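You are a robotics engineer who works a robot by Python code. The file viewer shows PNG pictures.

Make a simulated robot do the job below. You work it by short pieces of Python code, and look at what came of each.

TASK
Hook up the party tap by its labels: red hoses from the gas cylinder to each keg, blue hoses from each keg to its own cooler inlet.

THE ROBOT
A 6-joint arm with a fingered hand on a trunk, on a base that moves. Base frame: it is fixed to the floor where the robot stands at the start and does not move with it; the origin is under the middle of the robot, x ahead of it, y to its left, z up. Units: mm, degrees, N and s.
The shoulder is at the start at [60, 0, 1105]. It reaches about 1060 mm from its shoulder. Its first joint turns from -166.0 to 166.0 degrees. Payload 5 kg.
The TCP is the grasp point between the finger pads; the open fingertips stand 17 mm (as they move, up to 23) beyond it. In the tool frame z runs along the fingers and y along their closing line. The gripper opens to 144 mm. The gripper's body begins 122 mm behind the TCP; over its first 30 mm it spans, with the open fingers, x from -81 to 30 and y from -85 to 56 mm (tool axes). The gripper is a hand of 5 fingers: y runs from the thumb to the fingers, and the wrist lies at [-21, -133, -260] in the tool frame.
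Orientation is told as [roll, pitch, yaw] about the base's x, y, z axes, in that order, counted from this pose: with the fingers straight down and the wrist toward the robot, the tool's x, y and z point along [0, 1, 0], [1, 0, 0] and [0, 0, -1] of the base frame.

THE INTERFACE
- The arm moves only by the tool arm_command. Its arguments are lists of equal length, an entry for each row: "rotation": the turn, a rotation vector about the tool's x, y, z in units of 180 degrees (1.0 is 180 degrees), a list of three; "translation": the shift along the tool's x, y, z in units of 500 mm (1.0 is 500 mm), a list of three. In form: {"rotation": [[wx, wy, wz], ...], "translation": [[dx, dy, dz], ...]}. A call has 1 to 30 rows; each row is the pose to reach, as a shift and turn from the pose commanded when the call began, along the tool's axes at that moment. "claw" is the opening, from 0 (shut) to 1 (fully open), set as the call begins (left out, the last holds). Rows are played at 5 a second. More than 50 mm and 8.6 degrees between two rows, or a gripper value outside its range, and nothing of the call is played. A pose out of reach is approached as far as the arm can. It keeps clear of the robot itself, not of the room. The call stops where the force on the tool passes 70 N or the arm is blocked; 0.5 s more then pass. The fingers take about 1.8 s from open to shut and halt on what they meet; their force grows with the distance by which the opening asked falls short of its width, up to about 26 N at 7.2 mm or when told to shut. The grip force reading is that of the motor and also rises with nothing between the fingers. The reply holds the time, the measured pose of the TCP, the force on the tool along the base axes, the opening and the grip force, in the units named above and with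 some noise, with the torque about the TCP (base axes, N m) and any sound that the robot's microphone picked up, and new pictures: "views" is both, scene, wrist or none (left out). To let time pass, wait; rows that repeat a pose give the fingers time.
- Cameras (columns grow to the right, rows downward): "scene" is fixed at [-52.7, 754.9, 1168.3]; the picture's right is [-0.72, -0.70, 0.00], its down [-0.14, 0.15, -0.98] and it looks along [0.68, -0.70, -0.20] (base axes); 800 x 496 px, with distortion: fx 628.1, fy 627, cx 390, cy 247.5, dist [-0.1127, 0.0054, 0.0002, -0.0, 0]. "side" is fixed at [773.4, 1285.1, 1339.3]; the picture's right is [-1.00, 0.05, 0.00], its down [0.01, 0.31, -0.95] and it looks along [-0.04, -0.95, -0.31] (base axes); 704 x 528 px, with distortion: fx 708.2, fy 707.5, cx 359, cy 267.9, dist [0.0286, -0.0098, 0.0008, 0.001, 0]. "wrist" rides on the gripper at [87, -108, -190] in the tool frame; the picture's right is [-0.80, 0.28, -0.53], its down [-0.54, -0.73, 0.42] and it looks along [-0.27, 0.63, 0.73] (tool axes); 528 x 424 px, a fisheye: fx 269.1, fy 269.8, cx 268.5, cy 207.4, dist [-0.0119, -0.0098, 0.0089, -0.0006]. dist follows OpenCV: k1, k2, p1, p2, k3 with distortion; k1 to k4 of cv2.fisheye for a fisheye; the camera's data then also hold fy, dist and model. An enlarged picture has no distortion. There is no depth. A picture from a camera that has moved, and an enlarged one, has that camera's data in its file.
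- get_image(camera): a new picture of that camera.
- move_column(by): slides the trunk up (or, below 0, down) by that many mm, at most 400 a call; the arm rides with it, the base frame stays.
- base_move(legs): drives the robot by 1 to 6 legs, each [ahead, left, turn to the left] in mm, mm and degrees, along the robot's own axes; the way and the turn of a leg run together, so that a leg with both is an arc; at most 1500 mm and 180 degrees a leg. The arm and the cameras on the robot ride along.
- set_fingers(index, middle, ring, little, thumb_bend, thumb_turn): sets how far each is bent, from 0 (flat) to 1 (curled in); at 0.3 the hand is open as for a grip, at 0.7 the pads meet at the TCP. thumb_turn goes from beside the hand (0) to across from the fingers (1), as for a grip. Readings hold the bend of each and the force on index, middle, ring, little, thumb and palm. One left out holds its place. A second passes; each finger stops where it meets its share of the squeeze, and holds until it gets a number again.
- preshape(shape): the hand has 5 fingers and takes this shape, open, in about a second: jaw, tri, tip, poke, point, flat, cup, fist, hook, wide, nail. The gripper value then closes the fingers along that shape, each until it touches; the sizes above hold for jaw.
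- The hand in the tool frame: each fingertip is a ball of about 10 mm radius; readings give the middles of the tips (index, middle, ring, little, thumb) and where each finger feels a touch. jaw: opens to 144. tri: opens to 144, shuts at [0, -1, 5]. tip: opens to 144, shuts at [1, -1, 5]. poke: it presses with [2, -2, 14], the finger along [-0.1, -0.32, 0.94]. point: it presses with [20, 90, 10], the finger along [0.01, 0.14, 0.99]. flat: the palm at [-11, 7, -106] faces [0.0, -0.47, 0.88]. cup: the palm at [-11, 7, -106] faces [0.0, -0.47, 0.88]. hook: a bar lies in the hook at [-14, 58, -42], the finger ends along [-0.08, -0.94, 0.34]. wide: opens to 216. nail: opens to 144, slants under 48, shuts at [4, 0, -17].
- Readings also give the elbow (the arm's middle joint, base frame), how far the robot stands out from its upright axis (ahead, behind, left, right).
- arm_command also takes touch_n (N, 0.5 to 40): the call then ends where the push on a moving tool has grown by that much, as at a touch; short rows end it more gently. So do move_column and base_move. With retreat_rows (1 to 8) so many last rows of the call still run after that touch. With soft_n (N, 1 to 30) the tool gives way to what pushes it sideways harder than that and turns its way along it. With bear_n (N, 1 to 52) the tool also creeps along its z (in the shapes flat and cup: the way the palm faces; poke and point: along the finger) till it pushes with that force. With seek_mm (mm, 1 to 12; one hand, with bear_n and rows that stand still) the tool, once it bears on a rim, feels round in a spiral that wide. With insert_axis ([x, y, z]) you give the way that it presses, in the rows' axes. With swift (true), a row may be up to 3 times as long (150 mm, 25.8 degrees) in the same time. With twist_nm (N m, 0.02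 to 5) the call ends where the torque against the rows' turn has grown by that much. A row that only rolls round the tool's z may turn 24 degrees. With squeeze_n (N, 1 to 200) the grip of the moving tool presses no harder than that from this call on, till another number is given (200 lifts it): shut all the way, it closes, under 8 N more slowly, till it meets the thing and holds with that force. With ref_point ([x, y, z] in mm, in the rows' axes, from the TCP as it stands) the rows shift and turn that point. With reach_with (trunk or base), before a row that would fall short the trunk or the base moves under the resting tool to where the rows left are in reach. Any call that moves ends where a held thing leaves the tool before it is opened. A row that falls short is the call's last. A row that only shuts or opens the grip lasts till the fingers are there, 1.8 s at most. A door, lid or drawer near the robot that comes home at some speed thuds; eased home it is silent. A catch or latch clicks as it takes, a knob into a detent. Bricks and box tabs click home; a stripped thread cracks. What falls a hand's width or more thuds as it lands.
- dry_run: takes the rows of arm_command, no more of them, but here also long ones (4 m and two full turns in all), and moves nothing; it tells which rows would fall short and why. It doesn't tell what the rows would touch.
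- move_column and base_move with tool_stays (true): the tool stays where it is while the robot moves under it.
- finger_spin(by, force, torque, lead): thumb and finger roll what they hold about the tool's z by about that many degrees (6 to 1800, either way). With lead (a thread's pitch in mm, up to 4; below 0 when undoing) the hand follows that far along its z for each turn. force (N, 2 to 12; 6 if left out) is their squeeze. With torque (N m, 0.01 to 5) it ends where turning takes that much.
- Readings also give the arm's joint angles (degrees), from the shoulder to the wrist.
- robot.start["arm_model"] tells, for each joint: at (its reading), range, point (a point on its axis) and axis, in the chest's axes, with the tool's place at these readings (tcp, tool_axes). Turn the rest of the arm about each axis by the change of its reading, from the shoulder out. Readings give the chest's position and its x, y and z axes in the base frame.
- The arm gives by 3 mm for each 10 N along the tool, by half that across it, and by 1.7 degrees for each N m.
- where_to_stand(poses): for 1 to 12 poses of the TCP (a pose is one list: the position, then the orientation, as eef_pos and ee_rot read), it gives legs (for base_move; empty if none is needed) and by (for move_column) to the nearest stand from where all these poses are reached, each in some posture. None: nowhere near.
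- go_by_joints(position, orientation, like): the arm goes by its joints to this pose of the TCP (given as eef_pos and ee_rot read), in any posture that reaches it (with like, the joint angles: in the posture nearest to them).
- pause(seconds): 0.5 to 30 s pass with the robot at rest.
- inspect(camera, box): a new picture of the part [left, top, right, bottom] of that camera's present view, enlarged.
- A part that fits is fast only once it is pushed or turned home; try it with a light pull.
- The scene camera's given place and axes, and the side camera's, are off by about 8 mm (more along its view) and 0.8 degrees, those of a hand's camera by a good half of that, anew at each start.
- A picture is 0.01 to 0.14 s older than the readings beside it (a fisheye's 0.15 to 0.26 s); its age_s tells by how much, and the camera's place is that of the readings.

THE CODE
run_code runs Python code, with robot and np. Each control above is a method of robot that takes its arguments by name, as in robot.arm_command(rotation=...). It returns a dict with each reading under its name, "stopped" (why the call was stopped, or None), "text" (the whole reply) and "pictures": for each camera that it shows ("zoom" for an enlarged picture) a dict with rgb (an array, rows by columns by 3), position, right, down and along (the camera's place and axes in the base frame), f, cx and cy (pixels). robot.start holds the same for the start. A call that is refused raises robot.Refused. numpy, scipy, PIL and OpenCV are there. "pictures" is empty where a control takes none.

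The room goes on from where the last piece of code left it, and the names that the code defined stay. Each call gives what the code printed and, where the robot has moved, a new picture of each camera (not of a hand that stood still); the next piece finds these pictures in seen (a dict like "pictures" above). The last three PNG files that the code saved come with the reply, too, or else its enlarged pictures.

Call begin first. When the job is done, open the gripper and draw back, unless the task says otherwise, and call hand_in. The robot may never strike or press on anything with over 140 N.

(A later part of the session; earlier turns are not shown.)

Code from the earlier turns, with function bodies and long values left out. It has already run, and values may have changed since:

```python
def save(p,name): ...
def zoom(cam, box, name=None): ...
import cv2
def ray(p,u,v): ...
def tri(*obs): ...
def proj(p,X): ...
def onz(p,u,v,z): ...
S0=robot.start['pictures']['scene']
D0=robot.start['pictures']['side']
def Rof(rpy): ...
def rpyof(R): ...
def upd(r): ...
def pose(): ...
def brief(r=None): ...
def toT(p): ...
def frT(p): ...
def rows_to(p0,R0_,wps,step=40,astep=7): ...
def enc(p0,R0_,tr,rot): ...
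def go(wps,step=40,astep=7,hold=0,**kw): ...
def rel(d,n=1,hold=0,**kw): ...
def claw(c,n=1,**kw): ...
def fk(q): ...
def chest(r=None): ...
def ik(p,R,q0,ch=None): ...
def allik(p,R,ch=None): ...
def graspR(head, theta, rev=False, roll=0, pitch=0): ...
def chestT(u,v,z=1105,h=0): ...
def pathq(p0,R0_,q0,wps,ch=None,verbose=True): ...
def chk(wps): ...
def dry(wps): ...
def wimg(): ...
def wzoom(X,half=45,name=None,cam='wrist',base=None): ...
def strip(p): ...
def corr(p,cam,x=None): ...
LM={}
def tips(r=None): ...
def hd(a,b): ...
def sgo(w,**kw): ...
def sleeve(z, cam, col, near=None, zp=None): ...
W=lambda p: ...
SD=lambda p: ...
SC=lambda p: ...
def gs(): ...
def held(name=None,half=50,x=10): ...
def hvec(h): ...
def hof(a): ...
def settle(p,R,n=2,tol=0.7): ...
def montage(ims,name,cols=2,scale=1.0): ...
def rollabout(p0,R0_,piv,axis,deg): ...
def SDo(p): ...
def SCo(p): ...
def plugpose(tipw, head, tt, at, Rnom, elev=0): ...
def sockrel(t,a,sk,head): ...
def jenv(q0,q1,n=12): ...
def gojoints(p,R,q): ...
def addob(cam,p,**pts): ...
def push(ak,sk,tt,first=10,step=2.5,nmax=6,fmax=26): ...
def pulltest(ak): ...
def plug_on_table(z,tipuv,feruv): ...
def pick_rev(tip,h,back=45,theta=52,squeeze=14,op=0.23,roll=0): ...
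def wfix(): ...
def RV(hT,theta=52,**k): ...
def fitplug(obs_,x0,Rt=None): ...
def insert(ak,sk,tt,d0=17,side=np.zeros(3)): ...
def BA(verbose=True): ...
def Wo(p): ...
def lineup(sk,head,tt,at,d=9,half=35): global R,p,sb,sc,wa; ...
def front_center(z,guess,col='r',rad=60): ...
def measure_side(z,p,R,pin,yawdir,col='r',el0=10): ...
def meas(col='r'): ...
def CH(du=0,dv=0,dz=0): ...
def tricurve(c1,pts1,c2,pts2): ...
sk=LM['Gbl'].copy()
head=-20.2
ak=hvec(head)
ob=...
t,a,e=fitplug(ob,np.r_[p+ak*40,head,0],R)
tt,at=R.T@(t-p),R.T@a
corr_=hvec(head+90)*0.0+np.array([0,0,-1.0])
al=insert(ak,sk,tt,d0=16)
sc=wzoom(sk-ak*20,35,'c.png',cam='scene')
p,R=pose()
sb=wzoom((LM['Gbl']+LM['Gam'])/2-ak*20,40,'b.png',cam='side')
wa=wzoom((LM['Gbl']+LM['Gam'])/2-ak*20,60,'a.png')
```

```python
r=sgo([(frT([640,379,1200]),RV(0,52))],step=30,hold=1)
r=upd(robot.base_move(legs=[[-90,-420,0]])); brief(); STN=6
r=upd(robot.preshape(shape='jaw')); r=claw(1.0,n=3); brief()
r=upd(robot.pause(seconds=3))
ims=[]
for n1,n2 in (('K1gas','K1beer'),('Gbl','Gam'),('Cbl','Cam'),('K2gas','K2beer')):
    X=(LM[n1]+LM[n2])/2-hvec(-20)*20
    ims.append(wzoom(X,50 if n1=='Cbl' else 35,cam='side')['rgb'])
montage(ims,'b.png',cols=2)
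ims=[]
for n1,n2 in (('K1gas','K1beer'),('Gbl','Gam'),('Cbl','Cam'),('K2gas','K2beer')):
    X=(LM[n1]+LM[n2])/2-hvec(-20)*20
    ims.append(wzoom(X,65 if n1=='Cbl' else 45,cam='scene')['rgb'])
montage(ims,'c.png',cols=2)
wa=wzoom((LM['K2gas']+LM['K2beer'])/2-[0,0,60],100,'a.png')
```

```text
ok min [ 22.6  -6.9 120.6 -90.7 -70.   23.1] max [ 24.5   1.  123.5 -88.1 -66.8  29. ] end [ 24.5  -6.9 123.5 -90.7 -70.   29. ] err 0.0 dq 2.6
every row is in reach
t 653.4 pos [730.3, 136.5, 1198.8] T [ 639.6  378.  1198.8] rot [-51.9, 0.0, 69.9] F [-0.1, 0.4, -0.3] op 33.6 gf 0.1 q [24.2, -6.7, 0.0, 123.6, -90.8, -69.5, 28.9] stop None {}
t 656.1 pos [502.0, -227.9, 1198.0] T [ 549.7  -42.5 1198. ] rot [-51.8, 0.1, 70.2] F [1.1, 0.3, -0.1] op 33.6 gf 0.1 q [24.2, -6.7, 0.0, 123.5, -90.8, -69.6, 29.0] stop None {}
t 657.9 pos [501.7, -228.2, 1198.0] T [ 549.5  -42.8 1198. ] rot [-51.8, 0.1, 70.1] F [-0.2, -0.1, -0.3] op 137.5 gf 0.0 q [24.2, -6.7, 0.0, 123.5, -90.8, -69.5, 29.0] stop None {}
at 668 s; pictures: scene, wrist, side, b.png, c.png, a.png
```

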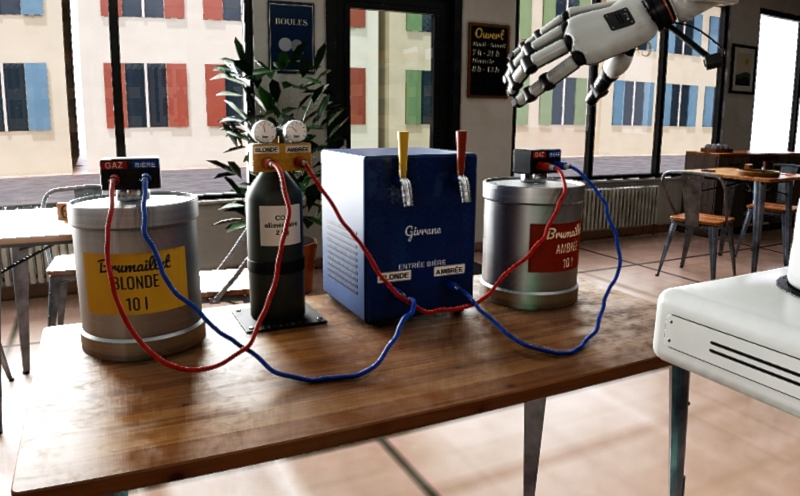

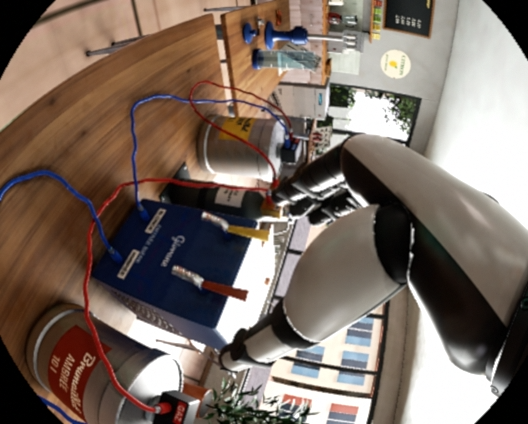

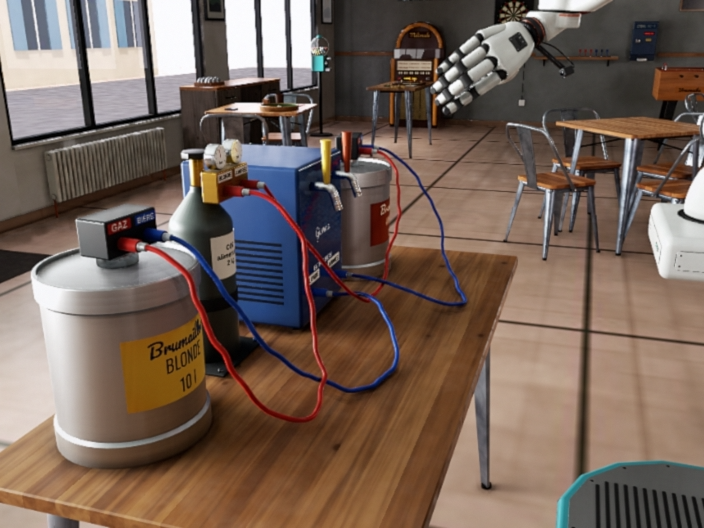

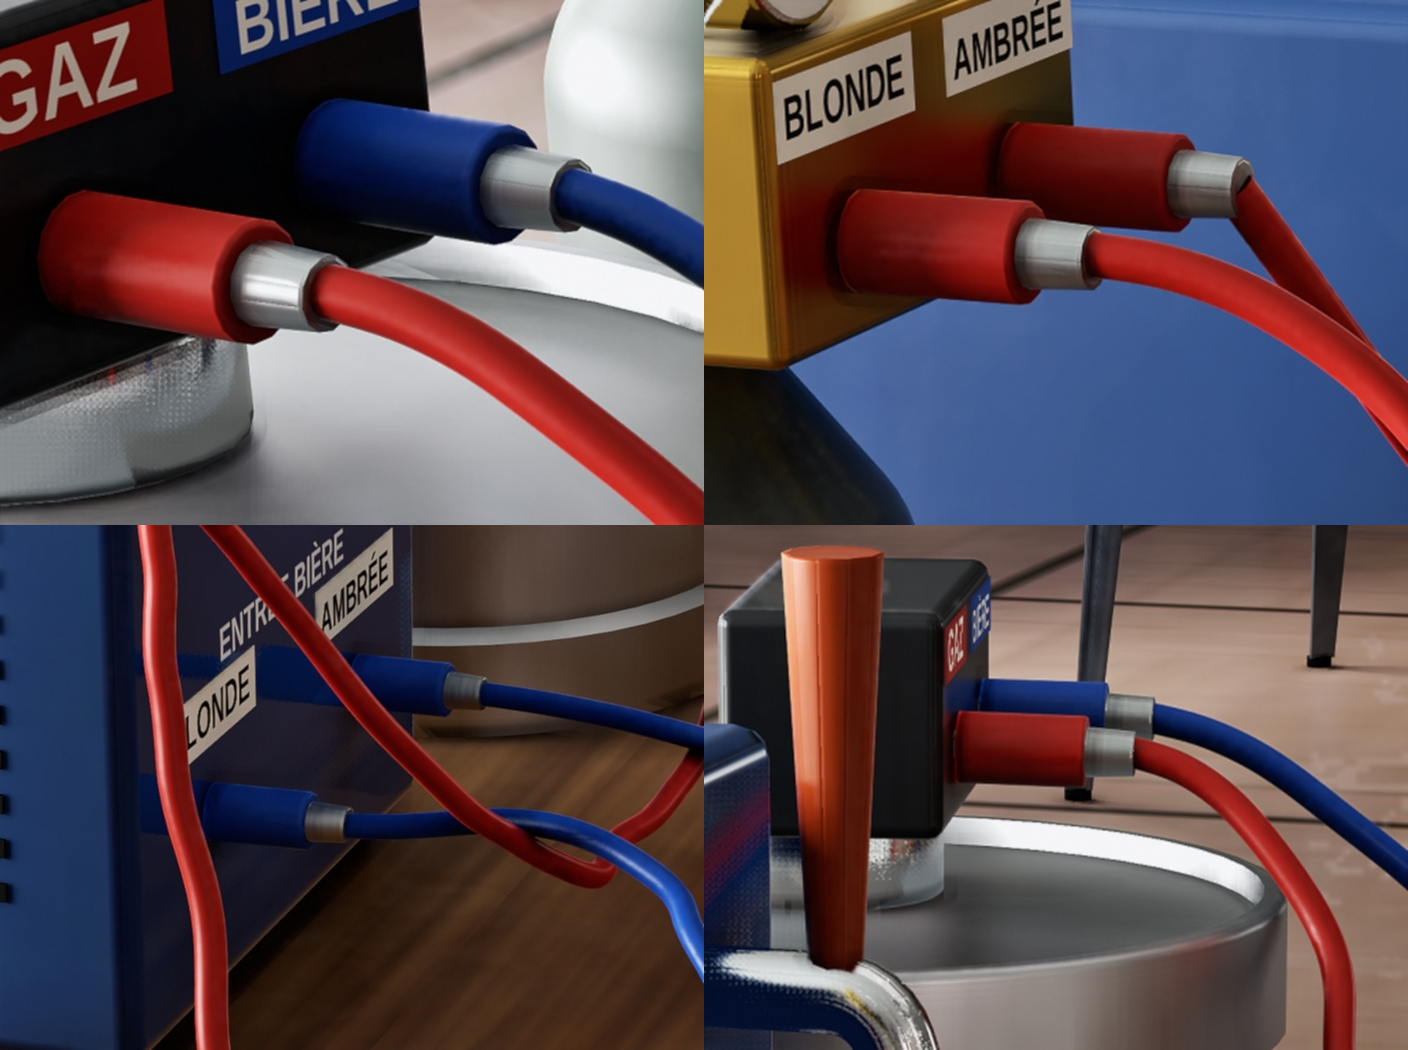

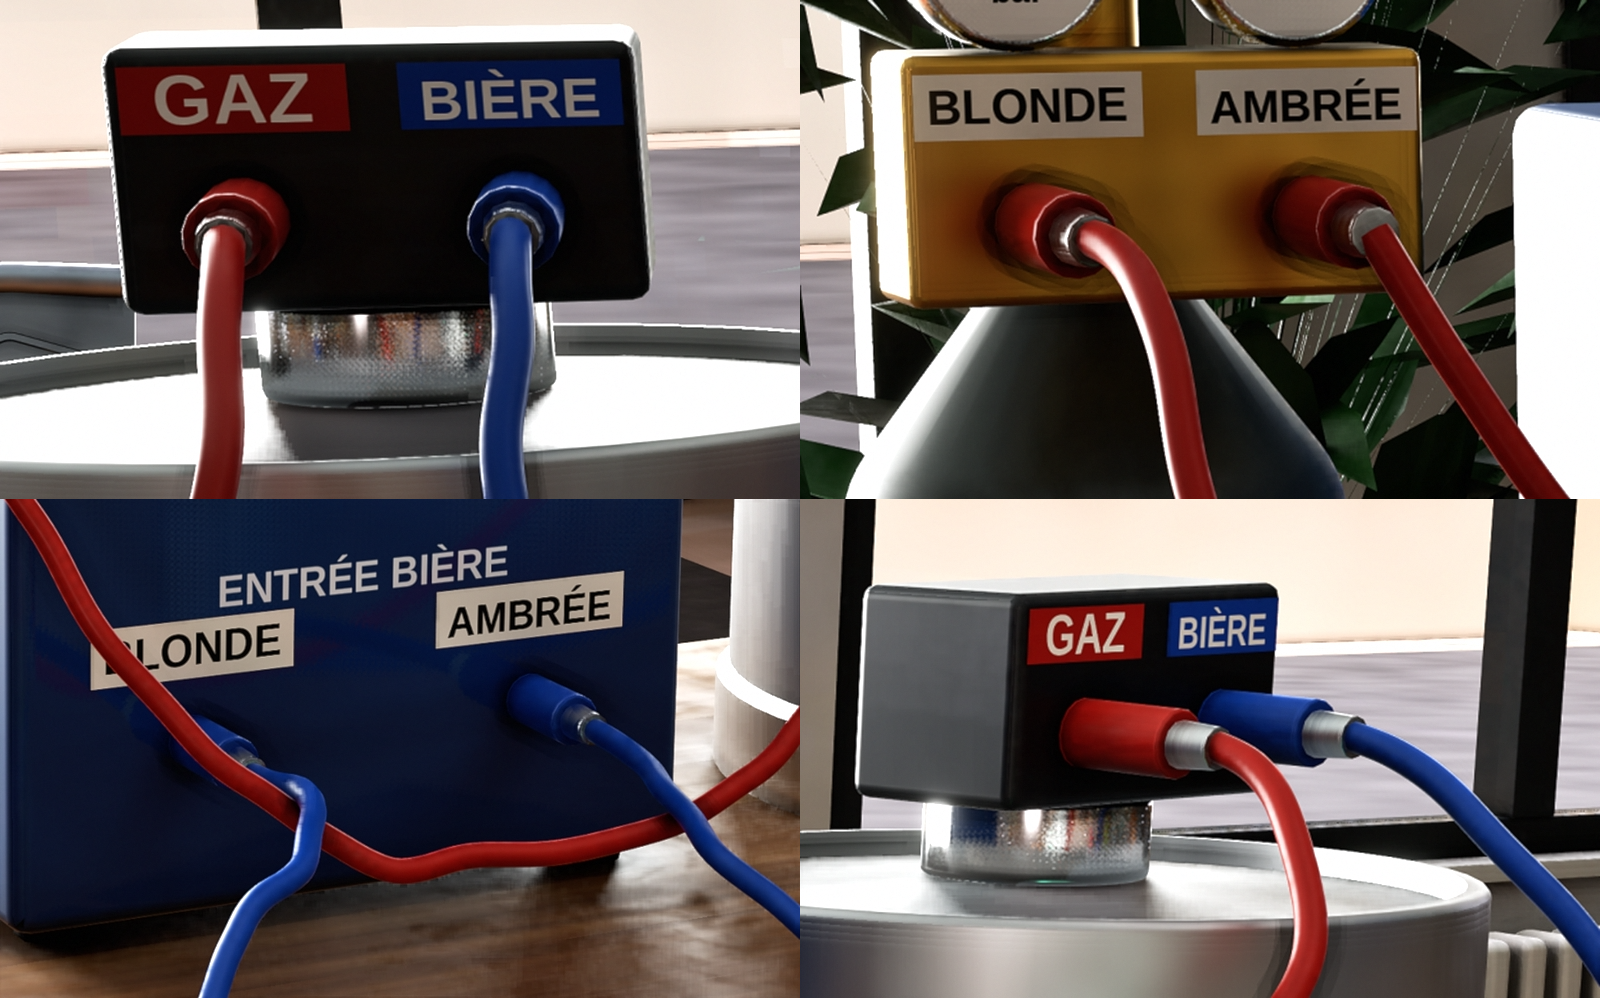

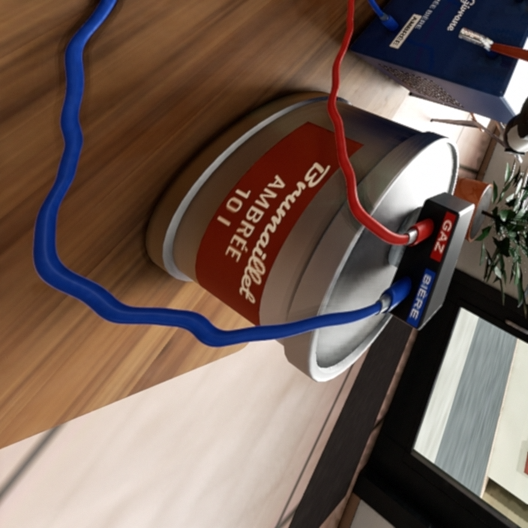

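```python
r=upd(robot.pause(seconds=5))
s_=robot.get_image(camera='scene')['pictures']['scene']; d_=robot.get_image(camera='side')['pictures']['side']
montage([S0['rgb'],s_['rgb']],'a.png',cols=1); montage([D0['rgb'],d_['rgb']],'b.png',cols=2)
for nm,A,B,boxes in (('scene',S0,s_,{'keg blonde':(68,155,200,215),'cylinder':(248,118,312,160),'cooler+taps':(385,128,475,210),'keg ambree':(482,147,545,200)}),('side',D0,d_,{'keg blonde':(30,205,115,320),'cylinder':(180,138,225,205),'taps':(312,130,365,212)})):
    for k,(x0,y0,x1,y1) in boxes.items():
        a_=cv2.cvtColor(np.asarray(A['rgb']).astype(np.uint8),cv2.COLOR_RGB2GRAY)[y0:y1,x0:x1]; b_=cv2.cvtColor(np.asarray(B['rgb']).astype(np.uint8),cv2.COLOR_RGB2GRAY)[y0-6:y1+6,x0-6:x1+6]
        m=cv2.matchTemplate(b_,a_,cv2.TM_CCOEFF_NORMED); _,v,_,l=cv2.minMaxLoc(m); print(nm,k,'shift px',l[0]-6,l[1]-6,'match %.2f'%v)
brief()
```

```text
scene keg blonde shift px 0 0 match 0.96
scene cylinder shift px 0 0 match 0.98
scene cooler+taps shift px 0 0 match 0.99
scene keg ambree shift px 0 0 match 0.99
side keg blonde shift px 0 0 match 1.00
side cylinder shift px 0 0 match 1.00
side taps shift px 0 0 match 0.98
t 674.6 pos [501.7, -228.2, 1198.0] T [ 549.5  -42.8 1198. ] rot [-51.8, 0.1, 70.1] F [0.1, 0.4, -0.1] op 137.5 gf 0.0 q [24.2, -6.7, 0.0, 123.5, -90.8, -69.5, 29.0] stop None {}
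at 676 s; pictures: scene, wrist, side, a.png, b.png
```

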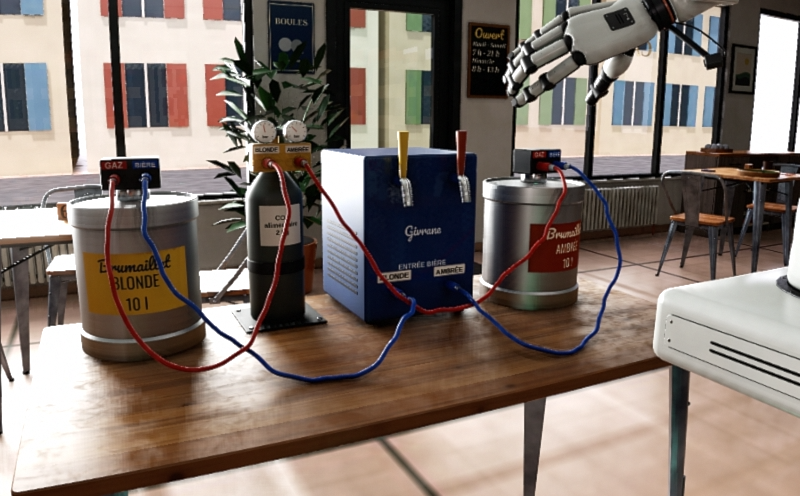

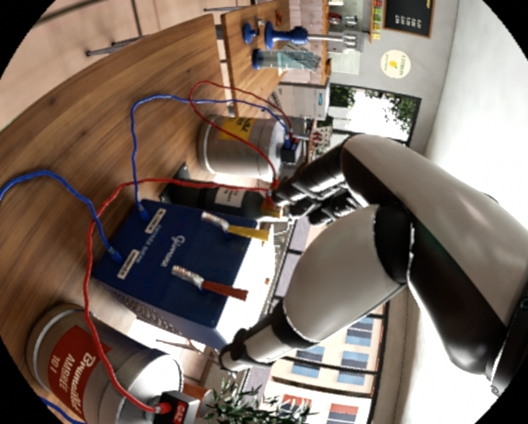

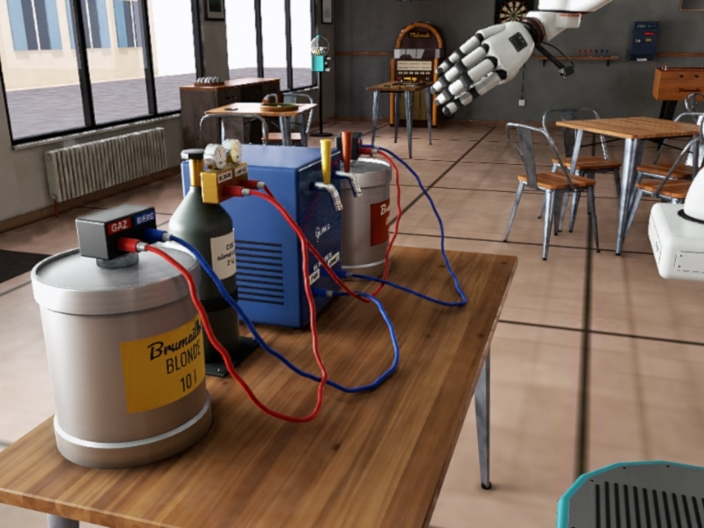

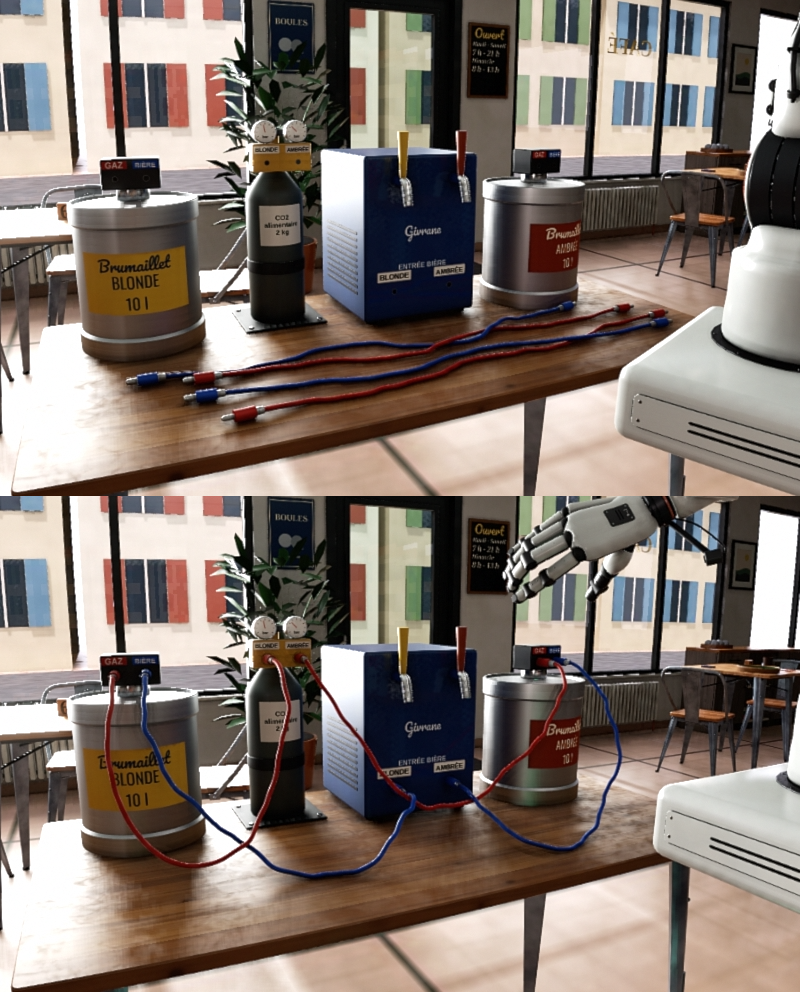

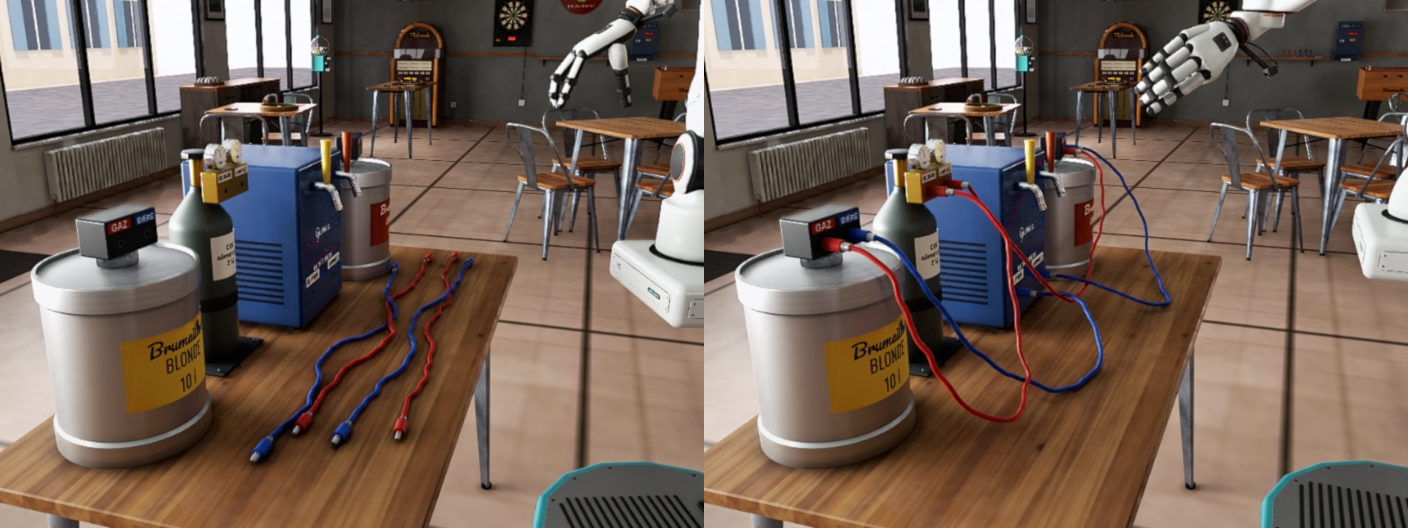

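Request:
hand_in()

```text
Handed in.
```

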